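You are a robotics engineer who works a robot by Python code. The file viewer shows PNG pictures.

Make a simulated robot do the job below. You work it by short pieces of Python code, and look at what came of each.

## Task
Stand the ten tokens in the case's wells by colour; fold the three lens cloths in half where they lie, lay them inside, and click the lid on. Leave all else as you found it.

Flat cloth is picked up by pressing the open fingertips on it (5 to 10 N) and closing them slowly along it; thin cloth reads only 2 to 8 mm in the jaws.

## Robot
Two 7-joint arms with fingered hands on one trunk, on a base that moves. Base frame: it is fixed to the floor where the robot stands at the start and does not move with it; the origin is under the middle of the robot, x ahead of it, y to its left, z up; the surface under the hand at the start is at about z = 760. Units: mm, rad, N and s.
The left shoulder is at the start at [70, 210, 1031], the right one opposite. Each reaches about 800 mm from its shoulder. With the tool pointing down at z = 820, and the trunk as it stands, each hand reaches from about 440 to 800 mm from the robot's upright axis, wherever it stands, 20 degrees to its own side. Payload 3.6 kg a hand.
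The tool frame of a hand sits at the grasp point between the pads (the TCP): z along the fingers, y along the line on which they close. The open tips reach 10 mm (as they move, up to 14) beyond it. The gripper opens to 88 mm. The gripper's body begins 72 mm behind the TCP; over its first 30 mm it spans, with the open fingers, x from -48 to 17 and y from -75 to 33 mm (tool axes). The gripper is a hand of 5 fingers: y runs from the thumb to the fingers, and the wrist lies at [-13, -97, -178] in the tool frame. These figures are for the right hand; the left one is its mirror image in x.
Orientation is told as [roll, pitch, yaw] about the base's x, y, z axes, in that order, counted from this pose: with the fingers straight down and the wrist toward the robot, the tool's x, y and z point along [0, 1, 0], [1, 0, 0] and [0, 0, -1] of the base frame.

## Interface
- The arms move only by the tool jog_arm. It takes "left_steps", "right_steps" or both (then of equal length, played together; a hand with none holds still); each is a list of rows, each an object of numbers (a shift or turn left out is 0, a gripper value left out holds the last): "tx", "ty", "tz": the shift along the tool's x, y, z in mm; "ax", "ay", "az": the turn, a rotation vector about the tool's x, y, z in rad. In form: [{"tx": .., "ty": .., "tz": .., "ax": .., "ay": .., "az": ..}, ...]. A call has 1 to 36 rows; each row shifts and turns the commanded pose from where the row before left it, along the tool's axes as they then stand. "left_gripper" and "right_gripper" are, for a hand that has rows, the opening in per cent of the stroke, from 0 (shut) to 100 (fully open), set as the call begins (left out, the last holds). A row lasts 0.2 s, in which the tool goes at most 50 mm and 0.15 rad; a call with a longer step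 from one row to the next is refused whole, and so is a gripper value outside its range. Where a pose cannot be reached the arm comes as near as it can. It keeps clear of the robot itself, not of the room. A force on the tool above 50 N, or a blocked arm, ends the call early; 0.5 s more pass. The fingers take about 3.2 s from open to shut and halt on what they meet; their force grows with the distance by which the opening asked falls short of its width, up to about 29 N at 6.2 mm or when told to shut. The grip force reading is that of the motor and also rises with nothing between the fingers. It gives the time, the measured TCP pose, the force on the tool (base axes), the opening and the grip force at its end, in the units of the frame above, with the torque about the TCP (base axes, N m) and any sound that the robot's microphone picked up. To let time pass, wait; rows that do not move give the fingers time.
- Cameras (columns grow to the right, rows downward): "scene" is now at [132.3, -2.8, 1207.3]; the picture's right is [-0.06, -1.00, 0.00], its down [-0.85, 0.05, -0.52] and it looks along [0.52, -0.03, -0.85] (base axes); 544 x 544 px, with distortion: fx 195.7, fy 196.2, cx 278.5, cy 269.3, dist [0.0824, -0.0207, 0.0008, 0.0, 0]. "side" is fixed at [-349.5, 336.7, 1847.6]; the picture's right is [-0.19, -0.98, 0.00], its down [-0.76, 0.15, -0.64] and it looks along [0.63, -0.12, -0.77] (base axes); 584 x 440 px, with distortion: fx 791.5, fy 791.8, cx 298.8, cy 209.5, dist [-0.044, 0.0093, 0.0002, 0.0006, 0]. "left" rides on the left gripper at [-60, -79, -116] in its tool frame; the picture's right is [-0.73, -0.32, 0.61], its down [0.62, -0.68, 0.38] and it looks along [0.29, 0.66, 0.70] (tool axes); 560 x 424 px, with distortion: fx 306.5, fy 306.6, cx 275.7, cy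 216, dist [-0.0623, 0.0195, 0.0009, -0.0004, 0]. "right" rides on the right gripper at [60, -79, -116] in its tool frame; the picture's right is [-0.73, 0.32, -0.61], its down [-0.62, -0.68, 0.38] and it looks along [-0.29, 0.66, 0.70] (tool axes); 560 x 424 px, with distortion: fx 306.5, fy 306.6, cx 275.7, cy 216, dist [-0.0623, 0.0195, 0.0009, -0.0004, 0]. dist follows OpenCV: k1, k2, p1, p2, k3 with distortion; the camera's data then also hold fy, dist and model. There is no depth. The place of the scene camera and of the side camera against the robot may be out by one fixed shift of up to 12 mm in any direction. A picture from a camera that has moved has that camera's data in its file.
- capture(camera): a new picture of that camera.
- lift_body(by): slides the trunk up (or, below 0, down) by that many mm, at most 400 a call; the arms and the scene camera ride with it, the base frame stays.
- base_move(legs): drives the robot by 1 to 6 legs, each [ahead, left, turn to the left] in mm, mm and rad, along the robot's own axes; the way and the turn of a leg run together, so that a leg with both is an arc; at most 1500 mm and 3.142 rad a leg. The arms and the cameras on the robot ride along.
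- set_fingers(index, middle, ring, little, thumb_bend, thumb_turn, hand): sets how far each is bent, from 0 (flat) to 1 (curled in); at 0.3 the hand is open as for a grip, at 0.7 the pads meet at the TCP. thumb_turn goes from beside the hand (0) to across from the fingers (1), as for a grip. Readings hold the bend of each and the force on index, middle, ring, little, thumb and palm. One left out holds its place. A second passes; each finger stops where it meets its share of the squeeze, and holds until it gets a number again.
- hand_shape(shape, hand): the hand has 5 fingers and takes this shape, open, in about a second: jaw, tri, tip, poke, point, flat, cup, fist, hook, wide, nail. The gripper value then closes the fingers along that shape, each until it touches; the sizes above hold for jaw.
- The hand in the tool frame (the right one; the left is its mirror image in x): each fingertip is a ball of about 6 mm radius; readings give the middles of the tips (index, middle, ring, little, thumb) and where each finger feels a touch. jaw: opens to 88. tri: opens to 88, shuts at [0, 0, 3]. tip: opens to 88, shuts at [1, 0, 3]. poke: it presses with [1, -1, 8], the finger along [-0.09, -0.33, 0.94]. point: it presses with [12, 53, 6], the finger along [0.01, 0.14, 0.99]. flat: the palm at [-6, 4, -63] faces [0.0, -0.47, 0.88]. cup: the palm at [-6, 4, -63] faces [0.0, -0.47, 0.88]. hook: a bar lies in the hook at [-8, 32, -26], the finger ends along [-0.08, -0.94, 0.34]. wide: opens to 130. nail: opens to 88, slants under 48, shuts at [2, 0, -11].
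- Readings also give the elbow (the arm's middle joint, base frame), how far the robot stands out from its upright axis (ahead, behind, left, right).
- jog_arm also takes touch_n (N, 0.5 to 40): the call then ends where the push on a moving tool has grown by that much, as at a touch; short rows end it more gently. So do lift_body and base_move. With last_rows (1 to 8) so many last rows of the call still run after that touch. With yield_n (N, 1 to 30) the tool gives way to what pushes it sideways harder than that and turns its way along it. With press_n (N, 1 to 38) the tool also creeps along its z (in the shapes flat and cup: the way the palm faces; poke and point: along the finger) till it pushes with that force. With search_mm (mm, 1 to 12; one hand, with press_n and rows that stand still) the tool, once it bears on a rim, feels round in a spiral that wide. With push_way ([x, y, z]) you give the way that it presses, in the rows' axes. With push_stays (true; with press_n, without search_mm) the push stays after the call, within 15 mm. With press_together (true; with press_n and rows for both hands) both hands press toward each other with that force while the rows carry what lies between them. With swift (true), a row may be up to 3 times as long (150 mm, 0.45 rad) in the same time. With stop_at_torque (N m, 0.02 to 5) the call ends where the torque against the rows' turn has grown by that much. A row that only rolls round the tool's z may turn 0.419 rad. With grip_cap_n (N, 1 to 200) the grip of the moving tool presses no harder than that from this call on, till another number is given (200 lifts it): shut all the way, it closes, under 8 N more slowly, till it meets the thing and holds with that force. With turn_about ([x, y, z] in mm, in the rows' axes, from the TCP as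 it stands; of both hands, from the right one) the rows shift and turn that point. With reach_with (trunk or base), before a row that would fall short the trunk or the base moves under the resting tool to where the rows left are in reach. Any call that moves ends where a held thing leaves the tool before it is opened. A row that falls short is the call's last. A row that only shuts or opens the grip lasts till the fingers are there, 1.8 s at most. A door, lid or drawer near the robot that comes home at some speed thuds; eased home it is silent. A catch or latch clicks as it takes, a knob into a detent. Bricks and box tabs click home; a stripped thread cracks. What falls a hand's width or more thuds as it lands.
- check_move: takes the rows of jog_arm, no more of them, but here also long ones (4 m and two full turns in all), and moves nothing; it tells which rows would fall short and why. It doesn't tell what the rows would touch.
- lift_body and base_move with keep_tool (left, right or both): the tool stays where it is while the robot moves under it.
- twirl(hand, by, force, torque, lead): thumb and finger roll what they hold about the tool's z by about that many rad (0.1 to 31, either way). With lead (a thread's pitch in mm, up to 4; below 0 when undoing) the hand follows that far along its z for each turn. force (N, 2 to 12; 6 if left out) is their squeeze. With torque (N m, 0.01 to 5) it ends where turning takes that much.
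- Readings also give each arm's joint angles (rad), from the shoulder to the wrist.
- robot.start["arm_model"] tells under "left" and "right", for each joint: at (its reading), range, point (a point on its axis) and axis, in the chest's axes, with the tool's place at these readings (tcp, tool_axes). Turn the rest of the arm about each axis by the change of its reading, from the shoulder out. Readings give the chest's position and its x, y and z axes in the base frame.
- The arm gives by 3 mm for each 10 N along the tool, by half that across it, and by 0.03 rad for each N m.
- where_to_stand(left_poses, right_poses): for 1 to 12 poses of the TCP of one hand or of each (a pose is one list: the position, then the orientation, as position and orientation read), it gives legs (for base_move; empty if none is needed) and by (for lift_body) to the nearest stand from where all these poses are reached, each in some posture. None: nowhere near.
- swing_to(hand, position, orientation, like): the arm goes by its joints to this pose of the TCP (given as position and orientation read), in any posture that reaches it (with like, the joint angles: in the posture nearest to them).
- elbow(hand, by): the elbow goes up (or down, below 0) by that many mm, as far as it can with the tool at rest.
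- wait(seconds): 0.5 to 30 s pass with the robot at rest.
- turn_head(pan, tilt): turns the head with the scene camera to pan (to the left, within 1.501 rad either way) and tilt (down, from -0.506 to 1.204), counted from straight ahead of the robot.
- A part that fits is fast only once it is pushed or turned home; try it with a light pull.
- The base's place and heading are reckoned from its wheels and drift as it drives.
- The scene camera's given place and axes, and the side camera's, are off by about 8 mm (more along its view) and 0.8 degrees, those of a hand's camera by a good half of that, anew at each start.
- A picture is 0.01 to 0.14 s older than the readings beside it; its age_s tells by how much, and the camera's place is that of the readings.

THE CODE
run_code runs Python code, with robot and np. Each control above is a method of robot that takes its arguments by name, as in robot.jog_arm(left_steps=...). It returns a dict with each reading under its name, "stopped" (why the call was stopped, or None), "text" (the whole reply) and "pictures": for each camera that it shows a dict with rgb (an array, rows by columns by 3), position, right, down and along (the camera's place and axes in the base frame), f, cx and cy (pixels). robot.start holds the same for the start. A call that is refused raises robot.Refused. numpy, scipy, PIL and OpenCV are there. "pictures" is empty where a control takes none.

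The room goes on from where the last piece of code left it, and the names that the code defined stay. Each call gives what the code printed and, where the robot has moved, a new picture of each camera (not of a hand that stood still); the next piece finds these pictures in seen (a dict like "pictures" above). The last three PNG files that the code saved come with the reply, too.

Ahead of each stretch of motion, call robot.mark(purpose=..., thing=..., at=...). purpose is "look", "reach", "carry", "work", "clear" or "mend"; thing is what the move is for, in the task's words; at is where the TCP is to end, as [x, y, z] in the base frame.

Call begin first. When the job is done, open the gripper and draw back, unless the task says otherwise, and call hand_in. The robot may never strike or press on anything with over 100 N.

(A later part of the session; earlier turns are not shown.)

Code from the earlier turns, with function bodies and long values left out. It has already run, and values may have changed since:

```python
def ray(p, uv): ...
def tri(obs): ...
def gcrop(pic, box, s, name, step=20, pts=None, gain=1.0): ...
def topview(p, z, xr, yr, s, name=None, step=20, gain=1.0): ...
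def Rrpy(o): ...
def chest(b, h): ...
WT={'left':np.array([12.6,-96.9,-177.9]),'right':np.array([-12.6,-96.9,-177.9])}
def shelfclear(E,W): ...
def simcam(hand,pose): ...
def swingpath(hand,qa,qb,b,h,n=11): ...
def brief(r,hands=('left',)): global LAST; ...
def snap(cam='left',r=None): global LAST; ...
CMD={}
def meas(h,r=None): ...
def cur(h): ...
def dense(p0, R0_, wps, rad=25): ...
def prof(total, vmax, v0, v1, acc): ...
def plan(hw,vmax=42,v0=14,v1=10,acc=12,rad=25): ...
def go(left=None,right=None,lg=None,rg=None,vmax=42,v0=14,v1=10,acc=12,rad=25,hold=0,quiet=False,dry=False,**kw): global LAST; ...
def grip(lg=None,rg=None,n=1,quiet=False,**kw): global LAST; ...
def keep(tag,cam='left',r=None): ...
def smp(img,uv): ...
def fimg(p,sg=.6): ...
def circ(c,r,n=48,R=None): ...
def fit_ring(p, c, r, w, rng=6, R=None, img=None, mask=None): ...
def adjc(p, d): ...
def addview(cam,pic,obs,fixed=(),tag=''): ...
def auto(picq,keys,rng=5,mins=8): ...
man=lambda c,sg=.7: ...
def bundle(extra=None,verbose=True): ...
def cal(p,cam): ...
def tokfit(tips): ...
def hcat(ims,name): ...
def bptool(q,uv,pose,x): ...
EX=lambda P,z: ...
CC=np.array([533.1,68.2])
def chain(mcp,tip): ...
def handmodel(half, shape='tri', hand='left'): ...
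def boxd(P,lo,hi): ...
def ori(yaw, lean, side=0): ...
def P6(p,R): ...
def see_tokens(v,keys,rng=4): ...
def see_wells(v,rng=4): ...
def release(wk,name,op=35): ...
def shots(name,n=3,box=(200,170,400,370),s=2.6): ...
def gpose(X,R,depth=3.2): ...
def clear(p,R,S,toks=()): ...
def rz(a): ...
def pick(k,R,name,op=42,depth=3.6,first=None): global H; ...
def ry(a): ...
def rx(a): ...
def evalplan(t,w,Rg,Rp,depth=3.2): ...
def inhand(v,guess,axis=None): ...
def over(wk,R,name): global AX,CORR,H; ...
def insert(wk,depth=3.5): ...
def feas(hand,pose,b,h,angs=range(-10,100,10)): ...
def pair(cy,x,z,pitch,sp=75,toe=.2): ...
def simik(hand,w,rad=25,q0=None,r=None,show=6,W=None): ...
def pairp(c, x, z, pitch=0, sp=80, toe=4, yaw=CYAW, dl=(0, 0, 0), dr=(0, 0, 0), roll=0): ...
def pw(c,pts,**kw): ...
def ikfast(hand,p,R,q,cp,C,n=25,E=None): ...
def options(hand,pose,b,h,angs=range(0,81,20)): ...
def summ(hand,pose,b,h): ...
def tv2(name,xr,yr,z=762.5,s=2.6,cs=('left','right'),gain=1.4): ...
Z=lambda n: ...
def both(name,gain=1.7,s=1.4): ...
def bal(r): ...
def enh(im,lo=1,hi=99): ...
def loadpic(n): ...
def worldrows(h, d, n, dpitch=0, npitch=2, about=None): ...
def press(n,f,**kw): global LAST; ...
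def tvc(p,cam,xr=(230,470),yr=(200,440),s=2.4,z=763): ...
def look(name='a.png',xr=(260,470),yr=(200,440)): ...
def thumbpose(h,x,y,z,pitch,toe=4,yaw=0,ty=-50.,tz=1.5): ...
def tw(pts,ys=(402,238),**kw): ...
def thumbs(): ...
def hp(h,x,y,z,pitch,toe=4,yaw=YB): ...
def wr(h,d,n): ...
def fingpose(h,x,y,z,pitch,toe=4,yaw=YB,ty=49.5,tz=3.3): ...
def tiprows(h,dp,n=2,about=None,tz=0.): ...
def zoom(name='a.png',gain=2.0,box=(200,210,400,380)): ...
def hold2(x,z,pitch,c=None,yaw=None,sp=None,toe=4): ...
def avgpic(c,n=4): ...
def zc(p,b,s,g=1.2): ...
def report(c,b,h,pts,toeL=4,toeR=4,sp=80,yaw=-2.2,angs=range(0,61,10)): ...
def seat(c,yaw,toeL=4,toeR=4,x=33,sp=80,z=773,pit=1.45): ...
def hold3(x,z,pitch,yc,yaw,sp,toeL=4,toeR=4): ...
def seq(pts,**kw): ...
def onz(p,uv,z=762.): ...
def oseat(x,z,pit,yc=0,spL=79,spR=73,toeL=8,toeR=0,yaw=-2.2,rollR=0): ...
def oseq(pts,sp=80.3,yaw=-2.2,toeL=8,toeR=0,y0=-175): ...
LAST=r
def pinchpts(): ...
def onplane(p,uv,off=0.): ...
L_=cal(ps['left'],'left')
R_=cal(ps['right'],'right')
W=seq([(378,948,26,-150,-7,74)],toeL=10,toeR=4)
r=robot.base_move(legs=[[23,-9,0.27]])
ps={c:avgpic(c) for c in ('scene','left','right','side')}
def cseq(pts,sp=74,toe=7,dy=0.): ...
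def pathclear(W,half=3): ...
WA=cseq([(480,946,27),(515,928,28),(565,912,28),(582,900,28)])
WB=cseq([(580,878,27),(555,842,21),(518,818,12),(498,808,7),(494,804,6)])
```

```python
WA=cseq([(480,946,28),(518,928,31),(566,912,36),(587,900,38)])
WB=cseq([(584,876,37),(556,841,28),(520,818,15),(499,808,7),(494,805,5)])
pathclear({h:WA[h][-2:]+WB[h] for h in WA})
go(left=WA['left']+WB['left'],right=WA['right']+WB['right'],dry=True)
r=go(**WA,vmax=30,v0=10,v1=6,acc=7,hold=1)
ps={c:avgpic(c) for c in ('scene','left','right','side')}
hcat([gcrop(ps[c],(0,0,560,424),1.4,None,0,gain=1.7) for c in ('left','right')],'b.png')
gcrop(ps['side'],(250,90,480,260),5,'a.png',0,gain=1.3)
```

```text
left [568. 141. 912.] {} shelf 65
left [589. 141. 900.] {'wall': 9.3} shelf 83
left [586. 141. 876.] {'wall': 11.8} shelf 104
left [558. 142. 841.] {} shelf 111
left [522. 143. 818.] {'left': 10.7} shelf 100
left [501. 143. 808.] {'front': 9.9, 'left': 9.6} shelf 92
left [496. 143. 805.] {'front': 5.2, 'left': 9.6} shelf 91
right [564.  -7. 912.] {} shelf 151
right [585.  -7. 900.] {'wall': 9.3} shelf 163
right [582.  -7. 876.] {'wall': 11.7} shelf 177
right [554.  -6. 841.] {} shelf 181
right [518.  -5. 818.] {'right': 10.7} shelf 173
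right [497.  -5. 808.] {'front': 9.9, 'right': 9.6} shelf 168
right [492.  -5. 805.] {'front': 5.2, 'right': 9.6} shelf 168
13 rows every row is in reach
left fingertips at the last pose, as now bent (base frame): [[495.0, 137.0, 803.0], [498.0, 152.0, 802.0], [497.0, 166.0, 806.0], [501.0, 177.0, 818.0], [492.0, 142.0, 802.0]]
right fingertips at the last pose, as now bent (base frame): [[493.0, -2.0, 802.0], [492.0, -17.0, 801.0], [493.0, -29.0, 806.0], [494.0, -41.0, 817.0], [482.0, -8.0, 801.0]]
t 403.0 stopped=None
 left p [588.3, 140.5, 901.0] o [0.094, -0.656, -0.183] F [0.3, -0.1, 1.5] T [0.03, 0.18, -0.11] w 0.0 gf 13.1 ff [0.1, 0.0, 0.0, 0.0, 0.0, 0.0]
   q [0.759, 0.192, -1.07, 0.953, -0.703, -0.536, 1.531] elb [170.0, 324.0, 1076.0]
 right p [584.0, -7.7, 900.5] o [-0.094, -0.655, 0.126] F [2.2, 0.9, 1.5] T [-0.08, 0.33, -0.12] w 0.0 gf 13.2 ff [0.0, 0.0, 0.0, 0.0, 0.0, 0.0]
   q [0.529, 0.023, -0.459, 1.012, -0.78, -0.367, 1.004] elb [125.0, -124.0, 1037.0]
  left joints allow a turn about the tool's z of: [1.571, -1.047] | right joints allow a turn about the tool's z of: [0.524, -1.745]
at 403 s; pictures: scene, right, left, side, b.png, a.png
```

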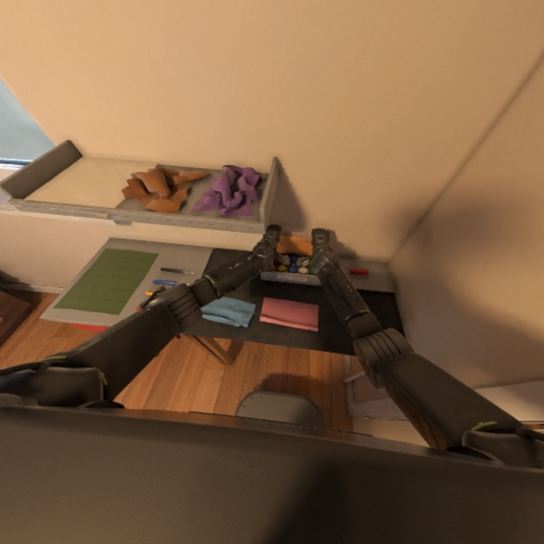

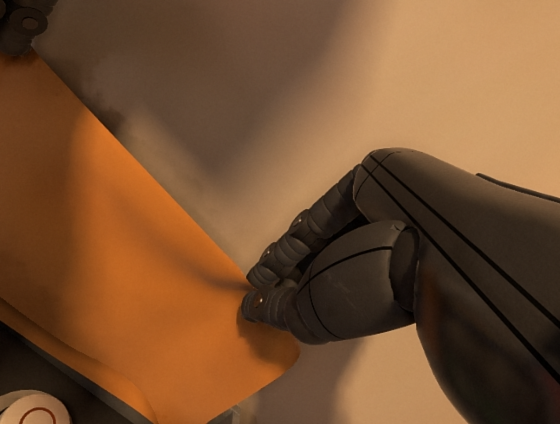

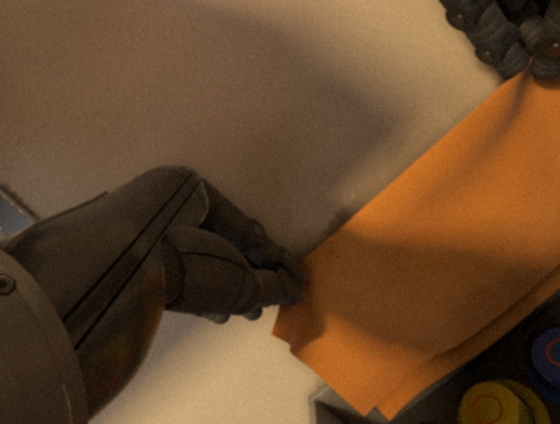

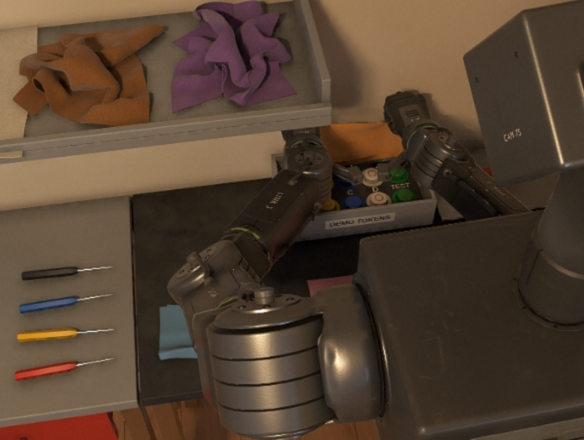

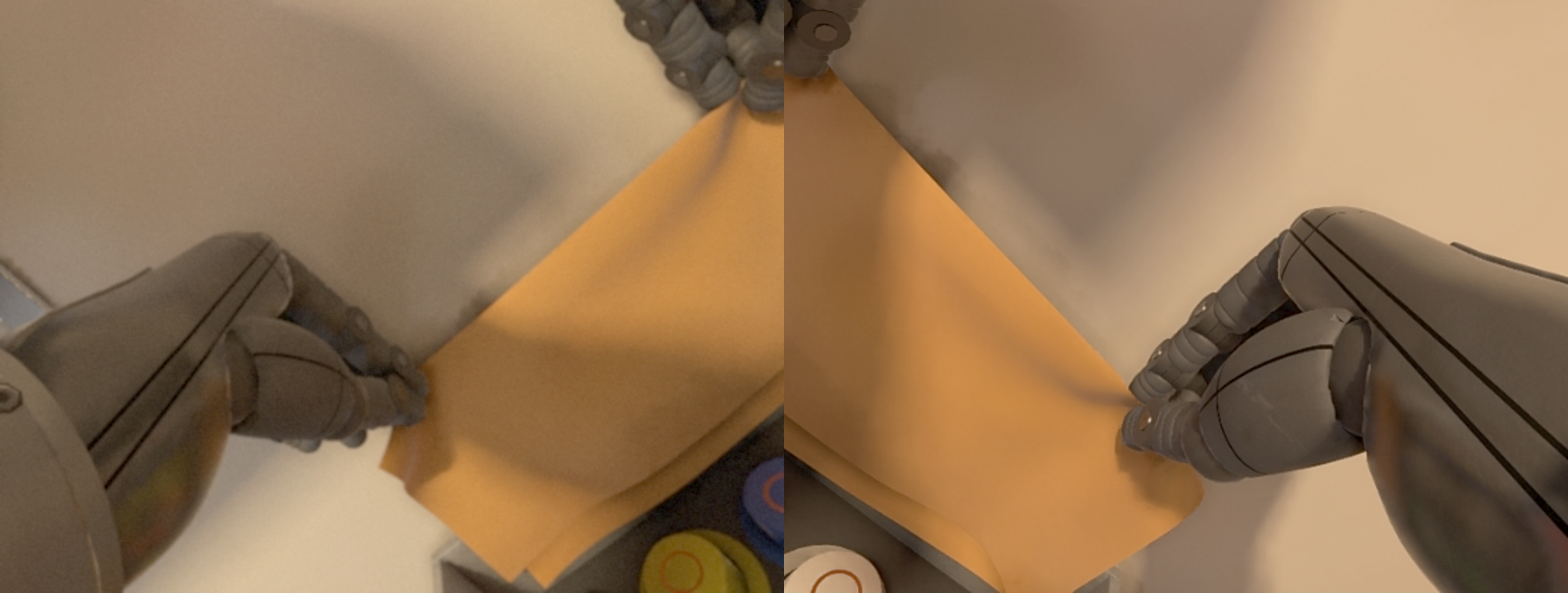

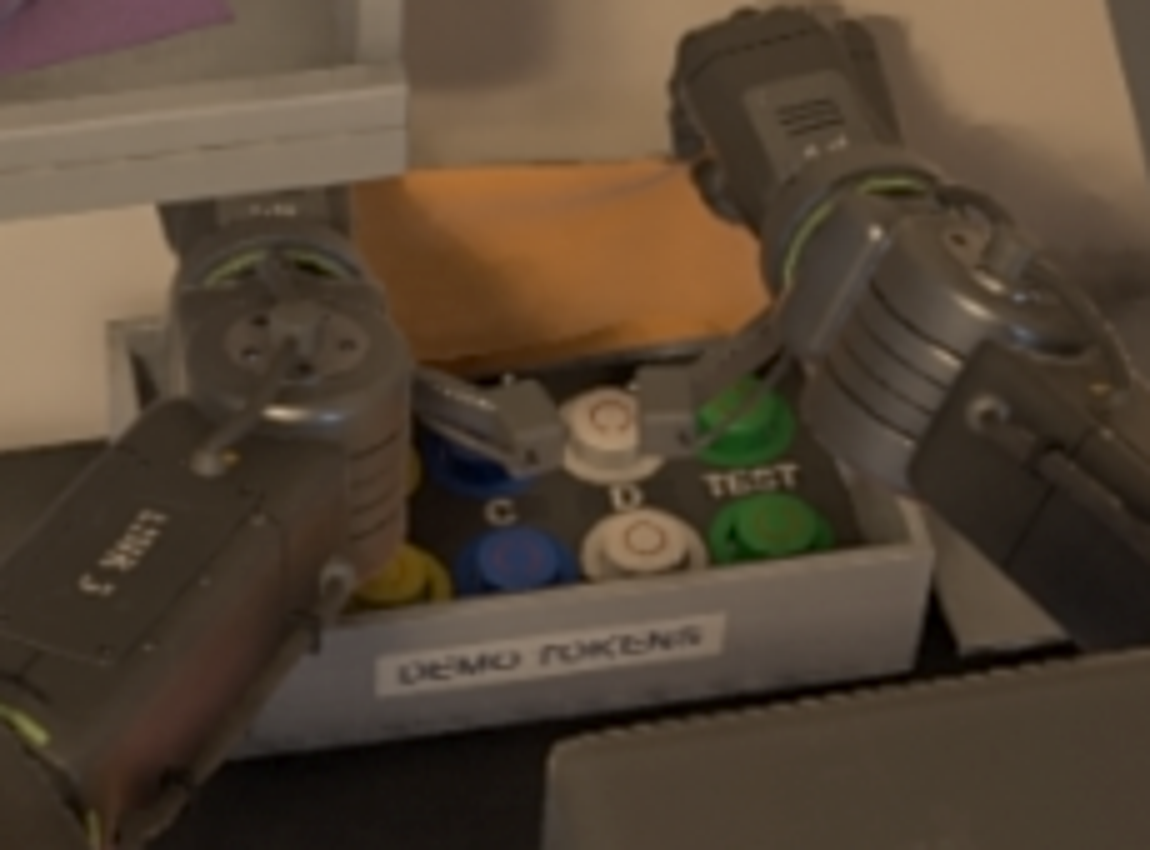

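```python
robot.mark(purpose='carry',thing='orange lens cloth',at=[float(v) for v in WB['right'][-1][:3]])
r=go(**WB,vmax=22,v0=8,v1=5,acc=5,hold=1)
def lookc(z=792):
    ps={c:avgpic(c) for c in ('scene','left','right','side')}
    hcat([gcrop(ps[c],(0,0,560,424),1.4,None,0,gain=1.7) for c in ('left','right')],'b.png')
    hcat([gcrop(ps['side'],(260,120,450,255),5,None,0,gain=1.3),topview(cal(ps['scene'],'scene'),z,(420,640),(-90,230),2.6,None,20,1.4)],'a.png')
    return ps
ps=lookc()
```

```text
t 406.3 stopped=None
 left p [495.1, 142.3, 806.4] o [0.01, -0.086, -0.148] F [0.2, 0.6, 0.4] T [-0.1, 0.02, -0.08] w 0.0 gf 12.5 ff [0.0, 0.0, 0.0, 0.1, 0.0, 0.0]
   q [0.794, 0.262, -1.257, 1.044, 0.248, -0.744, 0.981] elb [172.0, 343.0, 1082.0]
 right p [491.1, -5.7, 805.5] o [-0.009, -0.087, 0.093] F [0.6, 0.5, 0.9] T [-0.07, 0.16, -0.02] w 0.0 gf 13.2 ff [0.0, 0.0, 0.1, 0.0, 0.0, 0.1]
   q [0.531, 0.147, -0.686, 1.094, 0.037, -0.806, 0.595] elb [122.0, -156.0, 1036.0]
  left joints allow a turn about the tool's z of: [0.524, -1.047] | right joints allow a turn about the tool's z of: [1.047, -1.222]
at 406 s; pictures: scene, right, left, side, b.png, a.png
```

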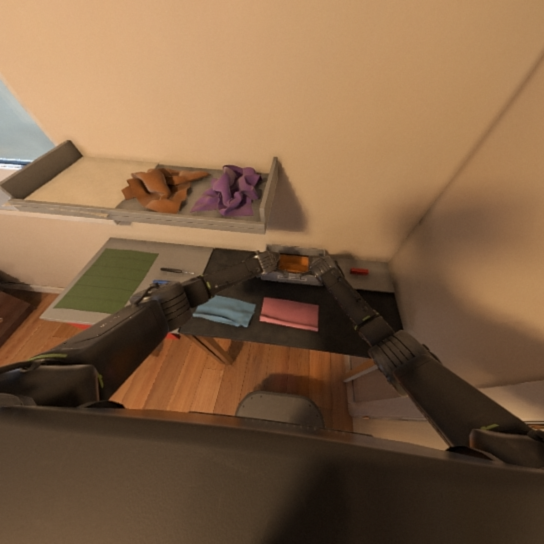

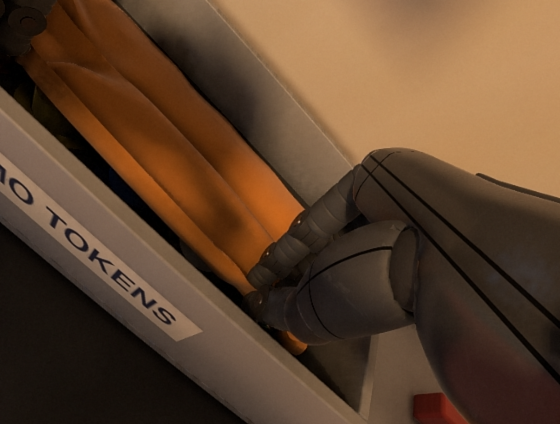

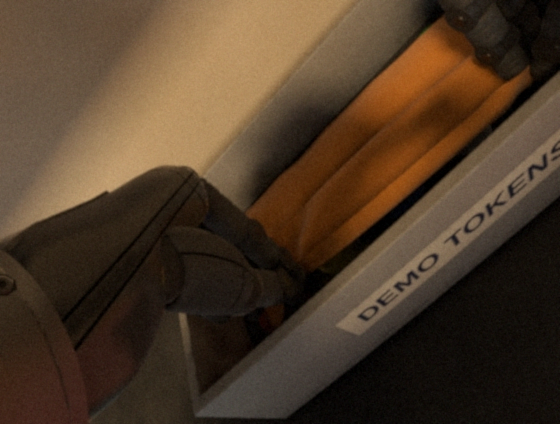

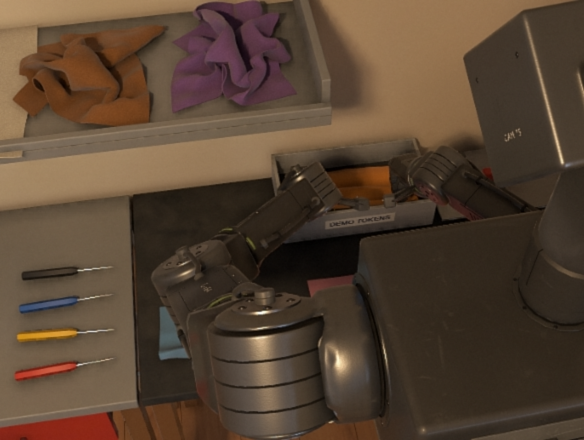

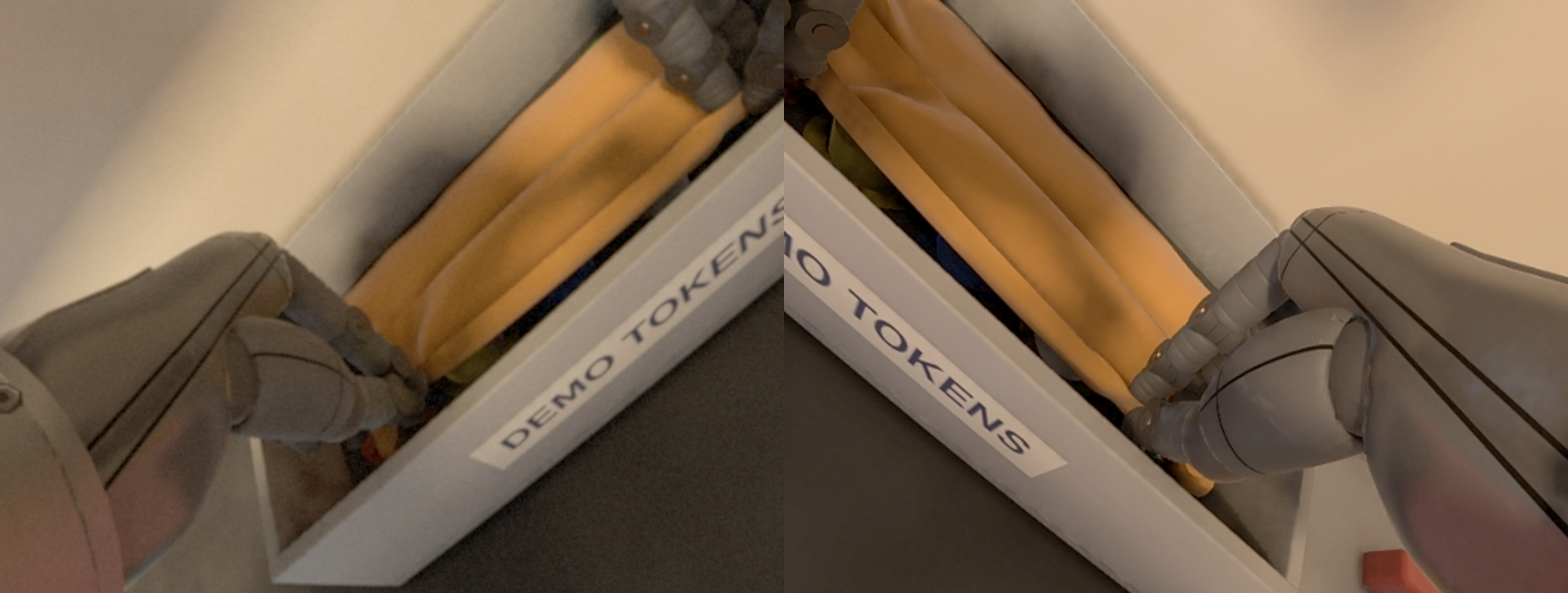

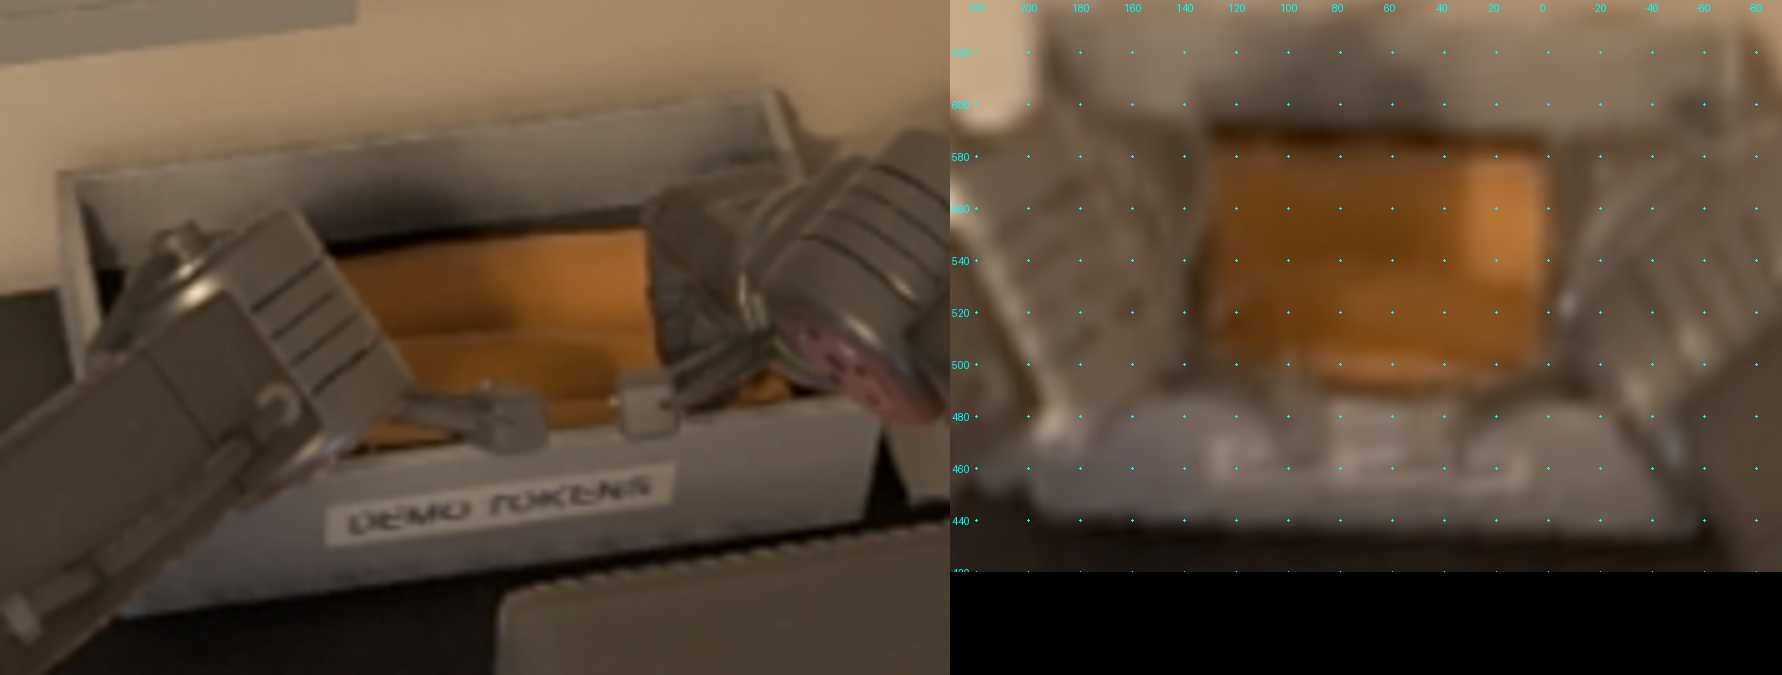

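```python
robot.mark(purpose='clear',thing='orange lens cloth',at=[492.,-5.,870.])
pl,Rl=cur('left'); pr,Rr=cur('right')
rows=[dict(ty=2.),dict(ty=2.),dict(ty=1.5),dict(ty=0.5),dict(tx=0.),dict(tz=-3.),dict(tz=-7.),dict(tz=-12.),dict(tz=-16.),dict(tz=-16.),dict(tz=-12.)]
r=robot.jog_arm(left_steps=rows,right_steps=rows,left_gripper=20.,right_gripper=20.); CMD.clear(); brief(r,('left','right')); print(r['left_fingertips'],r['right_fingertips'])
ps=lookc()
```

```text
t 409.3 stopped=None
 left p [494.9, 142.0, 872.3] o [0.01, -0.086, -0.148] F [0.4, 1.0, 0.3] T [-0.12, 0.06, -0.13] w 18.4 gf 0.1 ff [0.0, 0.0, 0.1, 0.0, 0.1, 0.1]
   q [0.859, 0.36, -1.241, 1.29, 0.328, -0.93, 0.96] elb [181.0, 373.0, 1102.0]
 right p [491.0, -4.5, 872.0] o [-0.01, -0.086, 0.093] F [0.4, 0.1, 0.2] T [-0.04, 0.08, -0.03] w 15.8 gf 0.0 ff [0.1, 0.0, 0.1, 0.0, 0.0, 0.0]
   q [0.541, 0.195, -0.658, 1.333, 0.091, -1.028, 0.559] elb [124.0, -172.0, 1040.0]
  left joints allow a turn about the tool's z of: [0.698, -1.396] | right joints allow a turn about the tool's z of: [0.873, -1.571]
[[-4.5, 14.0, 3.9], [10.0, 14.7, 2.9], [23.0, 14.5, 0.6], [37.0, 17.3, -10.2], [-0.4, -15.8, 2.5]] [[5.0, 14.8, 3.9], [-10.5, 14.2, 3.2], [-23.6, 15.5, 0.0], [-36.0, 16.6, -10.1], [-0.1, -15.2, 3.1]]
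at 409 s; pictures: scene, right, left, side, b.png, a.png
```

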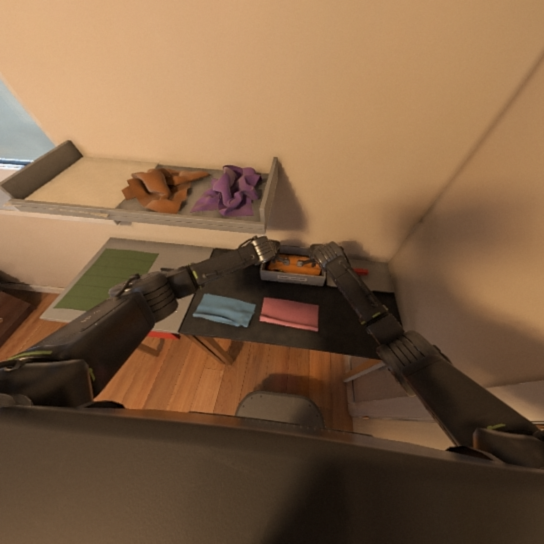

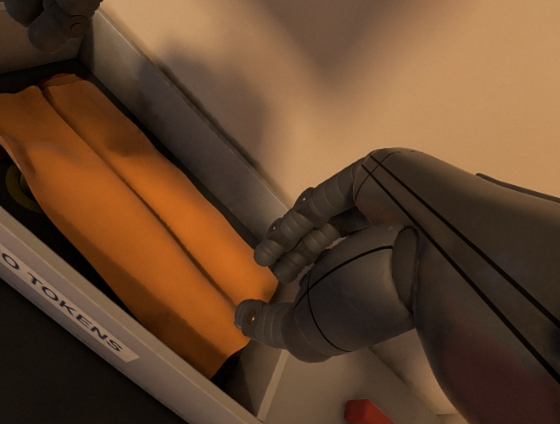

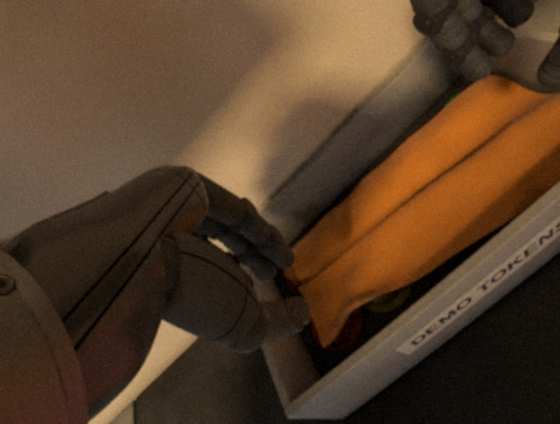

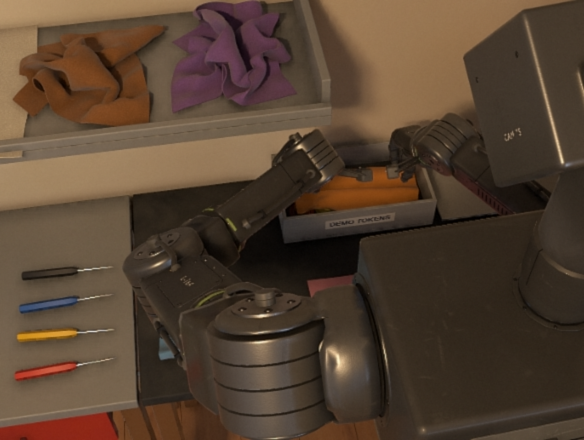

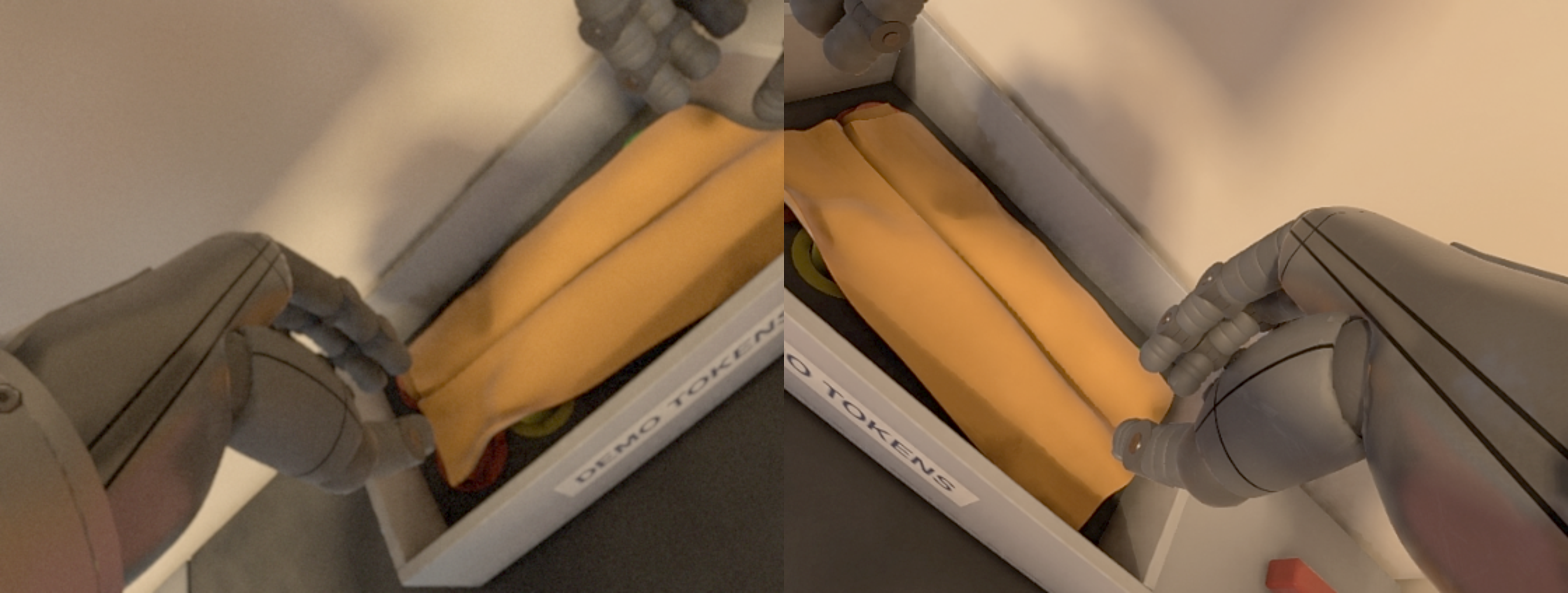

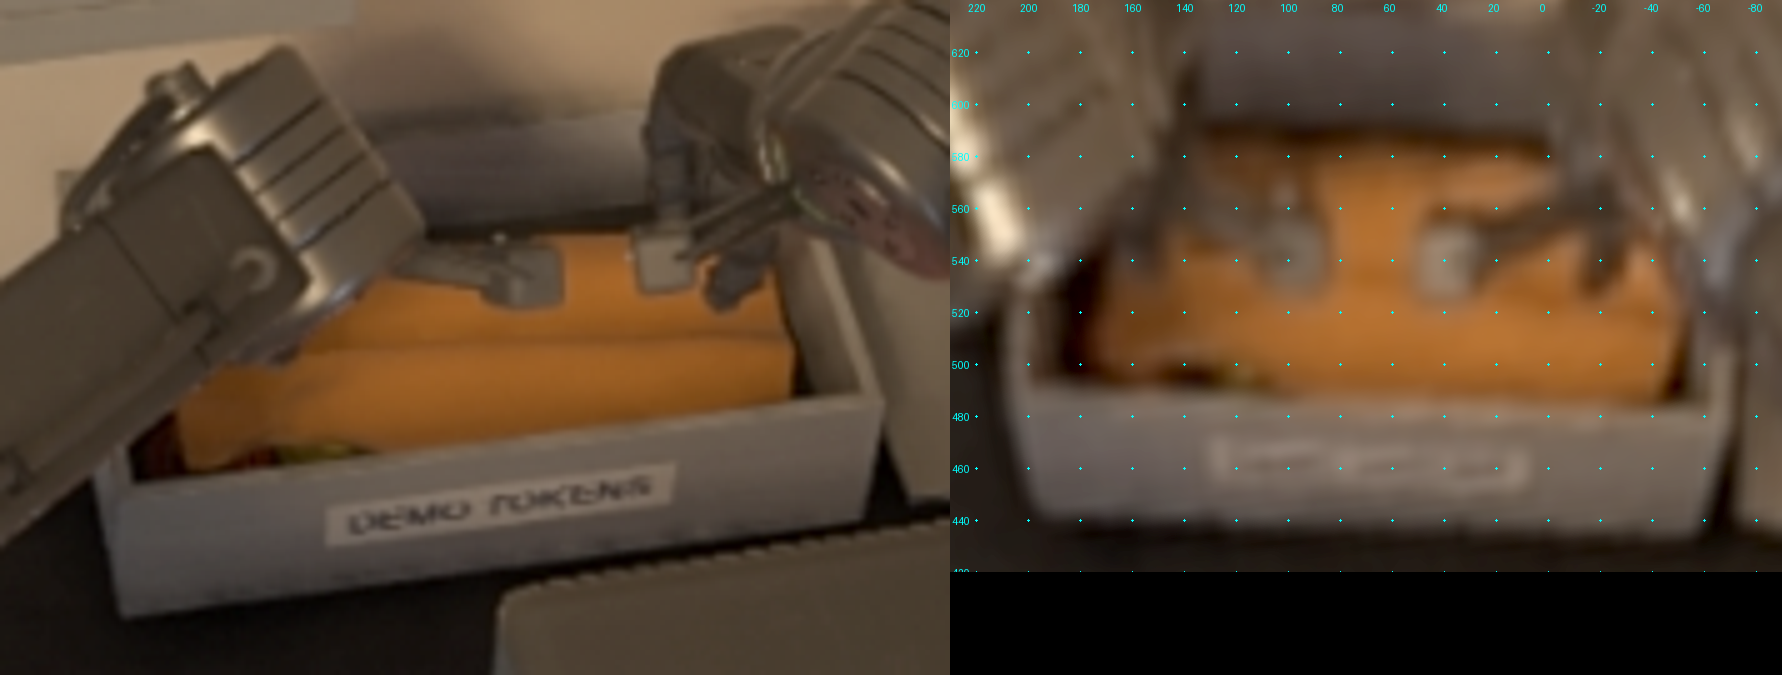

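```python
hcat([topview(cal(ps['left'],'left'),792,(440,630),(-80,220),2.8,None,20,1.6),topview(cal(ps['right'],'right'),792,(440,630),(-80,220),2.8,None,20,1.6)],'a.png')
S=cal(avgpic('scene',8),'scene')
topview(S,765,(220,420),(-80,460),3,'b.png',20,1.4)
```

```text
at 409 s; pictures: a.png, b.png
```

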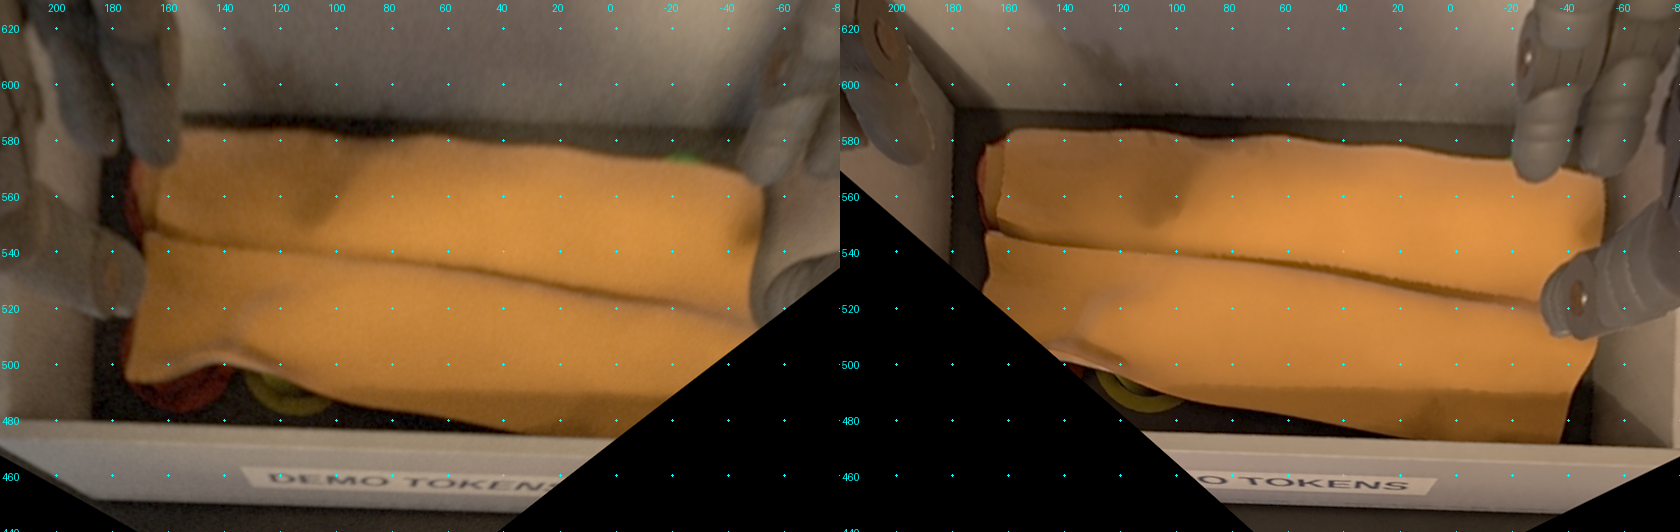

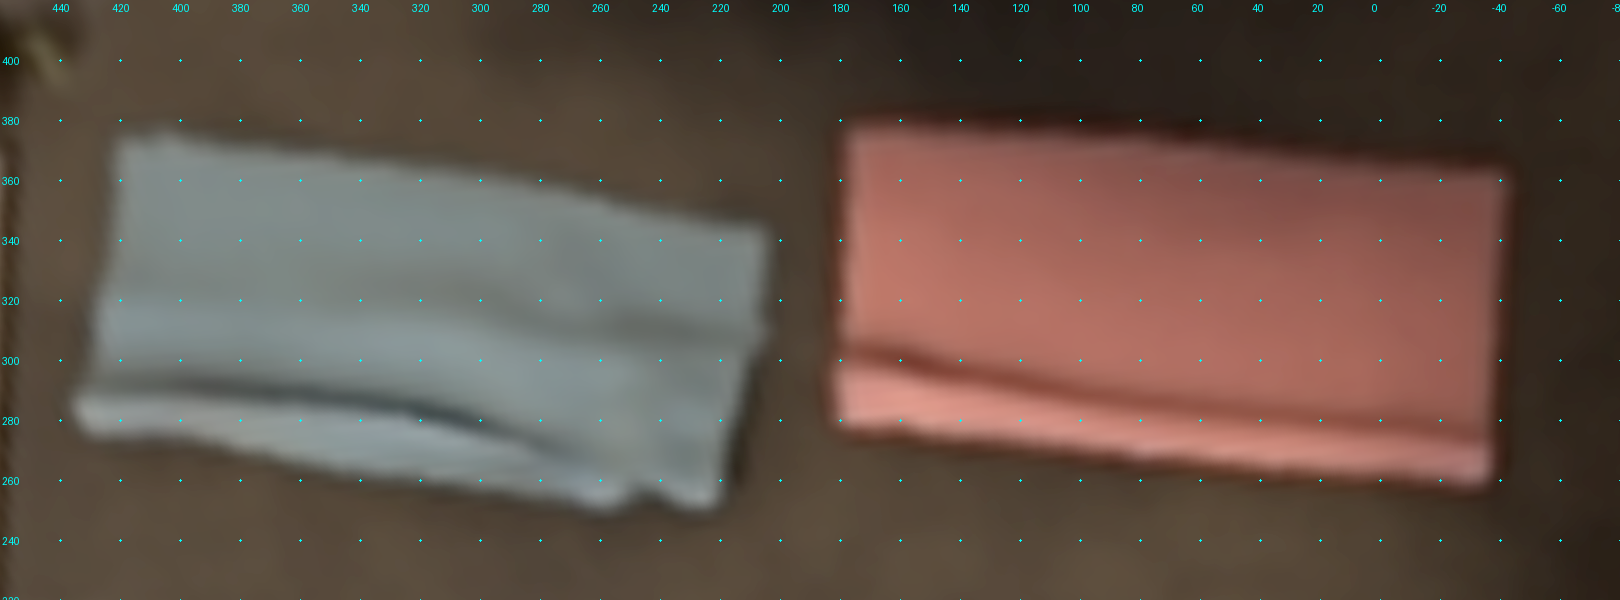

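```python
PY=-4.7
W=seq([(440,872,6,70,-2.5,75),(330,845,4,70,-4,76),(290,803,1,69.5,PY,76)],toeL=6,toeR=6)
W2=seq([(289,772,0,69.5,PY,76)],toeL=6,toeR=6)
simik('right',W['right']+W2['right'],show=5); simik('left',W['left']+W2['left'],show=5)
go(left=W['left']+W2['left'],right=W['right']+W2['right'],dry=True)
```

```text
[491.   -4.5 872. ] [ 0.54  0.19 -0.66  1.33  0.09 -1.03  0.56] [ 126.2 -172.4 1039.3] err 0.0
    [436.9  -4.9 870.5] [ 0.38  0.25 -0.66  1.59 -0.01 -1.12  0.65] [  82.5 -190.1 1016.8] err 0.0
    [326.4  -5.8 842. ] [ 0.09  0.34 -0.7   1.89 -0.17 -1.2   0.77] [  -1.9 -215.1  996.1] err 0.0
    [288.   -6.2 803.6] [-0.    0.35 -0.72  1.86 -0.21 -1.15  0.83] [ -29.5 -217.5  993.6] err 0.0
    [282.8  -6.2 772. ] [-0.01  0.34 -0.73  1.76 -0.23 -1.06  0.86] [ -32.4 -212.9  992.1] err 0.0
    [494.9 142.  872.3] [ 0.86  0.36 -1.24  1.29  0.33 -0.93  0.96] [ 182.6  372.3 1102.3] err 0.0
    [443.4 144.6 870.5] [ 0.77  0.47 -1.25  1.54  0.22 -1.03  1.07] [ 157.   402.8 1088.7] err 0.0
    [337.1 145.7 841.9] [ 0.58  0.59 -1.31  1.84  0.05 -1.14  1.2 ] [ 107.6  436.2 1066.9] err 0.0
    [300.4 145.3 803.7] [ 0.51  0.58 -1.35  1.82 -0.   -1.11  1.24] [  90.   435.7 1055.2] err 0.0
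    [295.2 145.2 772. ] [ 0.48  0.55 -1.36  1.71 -0.03 -1.04  1.26] [  84.8  426.7 1047. ] err 0.0
9 rows every row is in reach
left fingertips at the last pose, as now bent (base frame): [[309.0, 138.0, 767.0], [312.0, 152.0, 768.0], [315.0, 165.0, 771.0], [319.0, 178.0, 781.0], [280.0, 149.0, 769.0]]
right fingertips at the last pose, as now bent (base frame): [[298.0, -2.0, 767.0], [298.0, -17.0, 768.0], [299.0, -30.0, 771.0], [301.0, -42.0, 781.0], [268.0, -7.0, 768.0]]
at 409 s; pictures: scene, side
```

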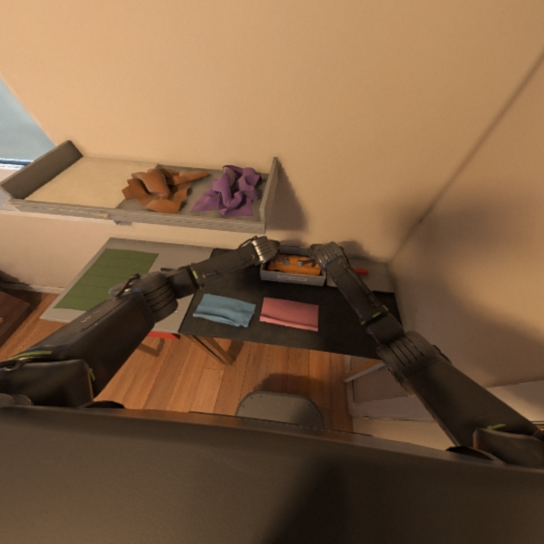

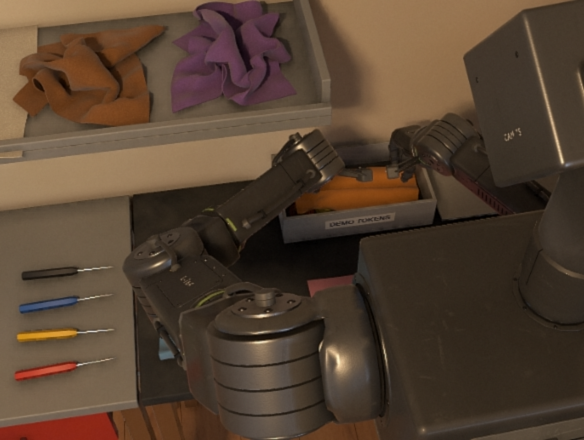

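```python
robot.mark(purpose='reach',thing='pink lens cloth',at=[283.,-6.,771.])
r=go(**W,vmax=40,v0=12,v1=8,quiet=True)
for h in ('left','right'):
    r=robot.set_fingers(hand=h,thumb_bend=0.42,index=0.69,middle=0.69,ring=0.69,little=0.69); LAST=r
brief(r,('left','right')); print(r['left_fingertips'],r['right_fingertips']); thumbs()
ps=look('a.png',xr=(230,420),yr=(-60,200))
```

```text
t 414.7 stopped=None
 left p [296.8, 145.9, 802.3] o [0.0, -0.017, -0.187] F [0.3, 0.9, 0.5] T [-0.09, 0.05, -0.07] w 29.5 gf 0.1 ff [0.2, 0.0, 0.0, 0.0, 0.1, 0.1]
   q [0.503, 0.583, -1.347, 1.815, -0.009, -1.105, 1.243] elb [86.0, 436.0, 1054.0]
 right p [284.6, -7.1, 802.2] o [-0.002, -0.019, 0.026] F [-0.1, 0.1, 0.6] T [-0.04, 0.06, 0.0] w 29.9 gf 0.0 ff [0.0, 0.0, 0.0, 0.0, 0.0, 0.0]
   q [-0.014, 0.353, -0.714, 1.864, -0.218, -1.133, 0.827] elb [-35.0, -217.0, 994.0]
[[-4.8, 7.3, 4.6], [9.0, 8.3, 2.0], [23.0, 6.9, 0.4], [36.0, 8.8, -10.0], [3.1, -37.7, 2.9]] [[4.2, 7.8, 4.4], [-8.9, 7.4, 2.4], [-23.2, 7.8, 0.9], [-36.5, 9.3, -9.4], [-3.1, -37.6, 2.8]]
left TCP [296.8 145.9 802.3] thumb [260.4 155.9 798.8] index [303.2 139.8 797.8] middle [306.7 153.2 800.4]
right TCP [284.6  -7.1 802.2] thumb [247.2 -11.2 798.7] index [292.4  -2.7 797.9] middle [292.3 -15.8 800. ]
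at 415 s; pictures: scene, right, left, side, a.png, b.png
```

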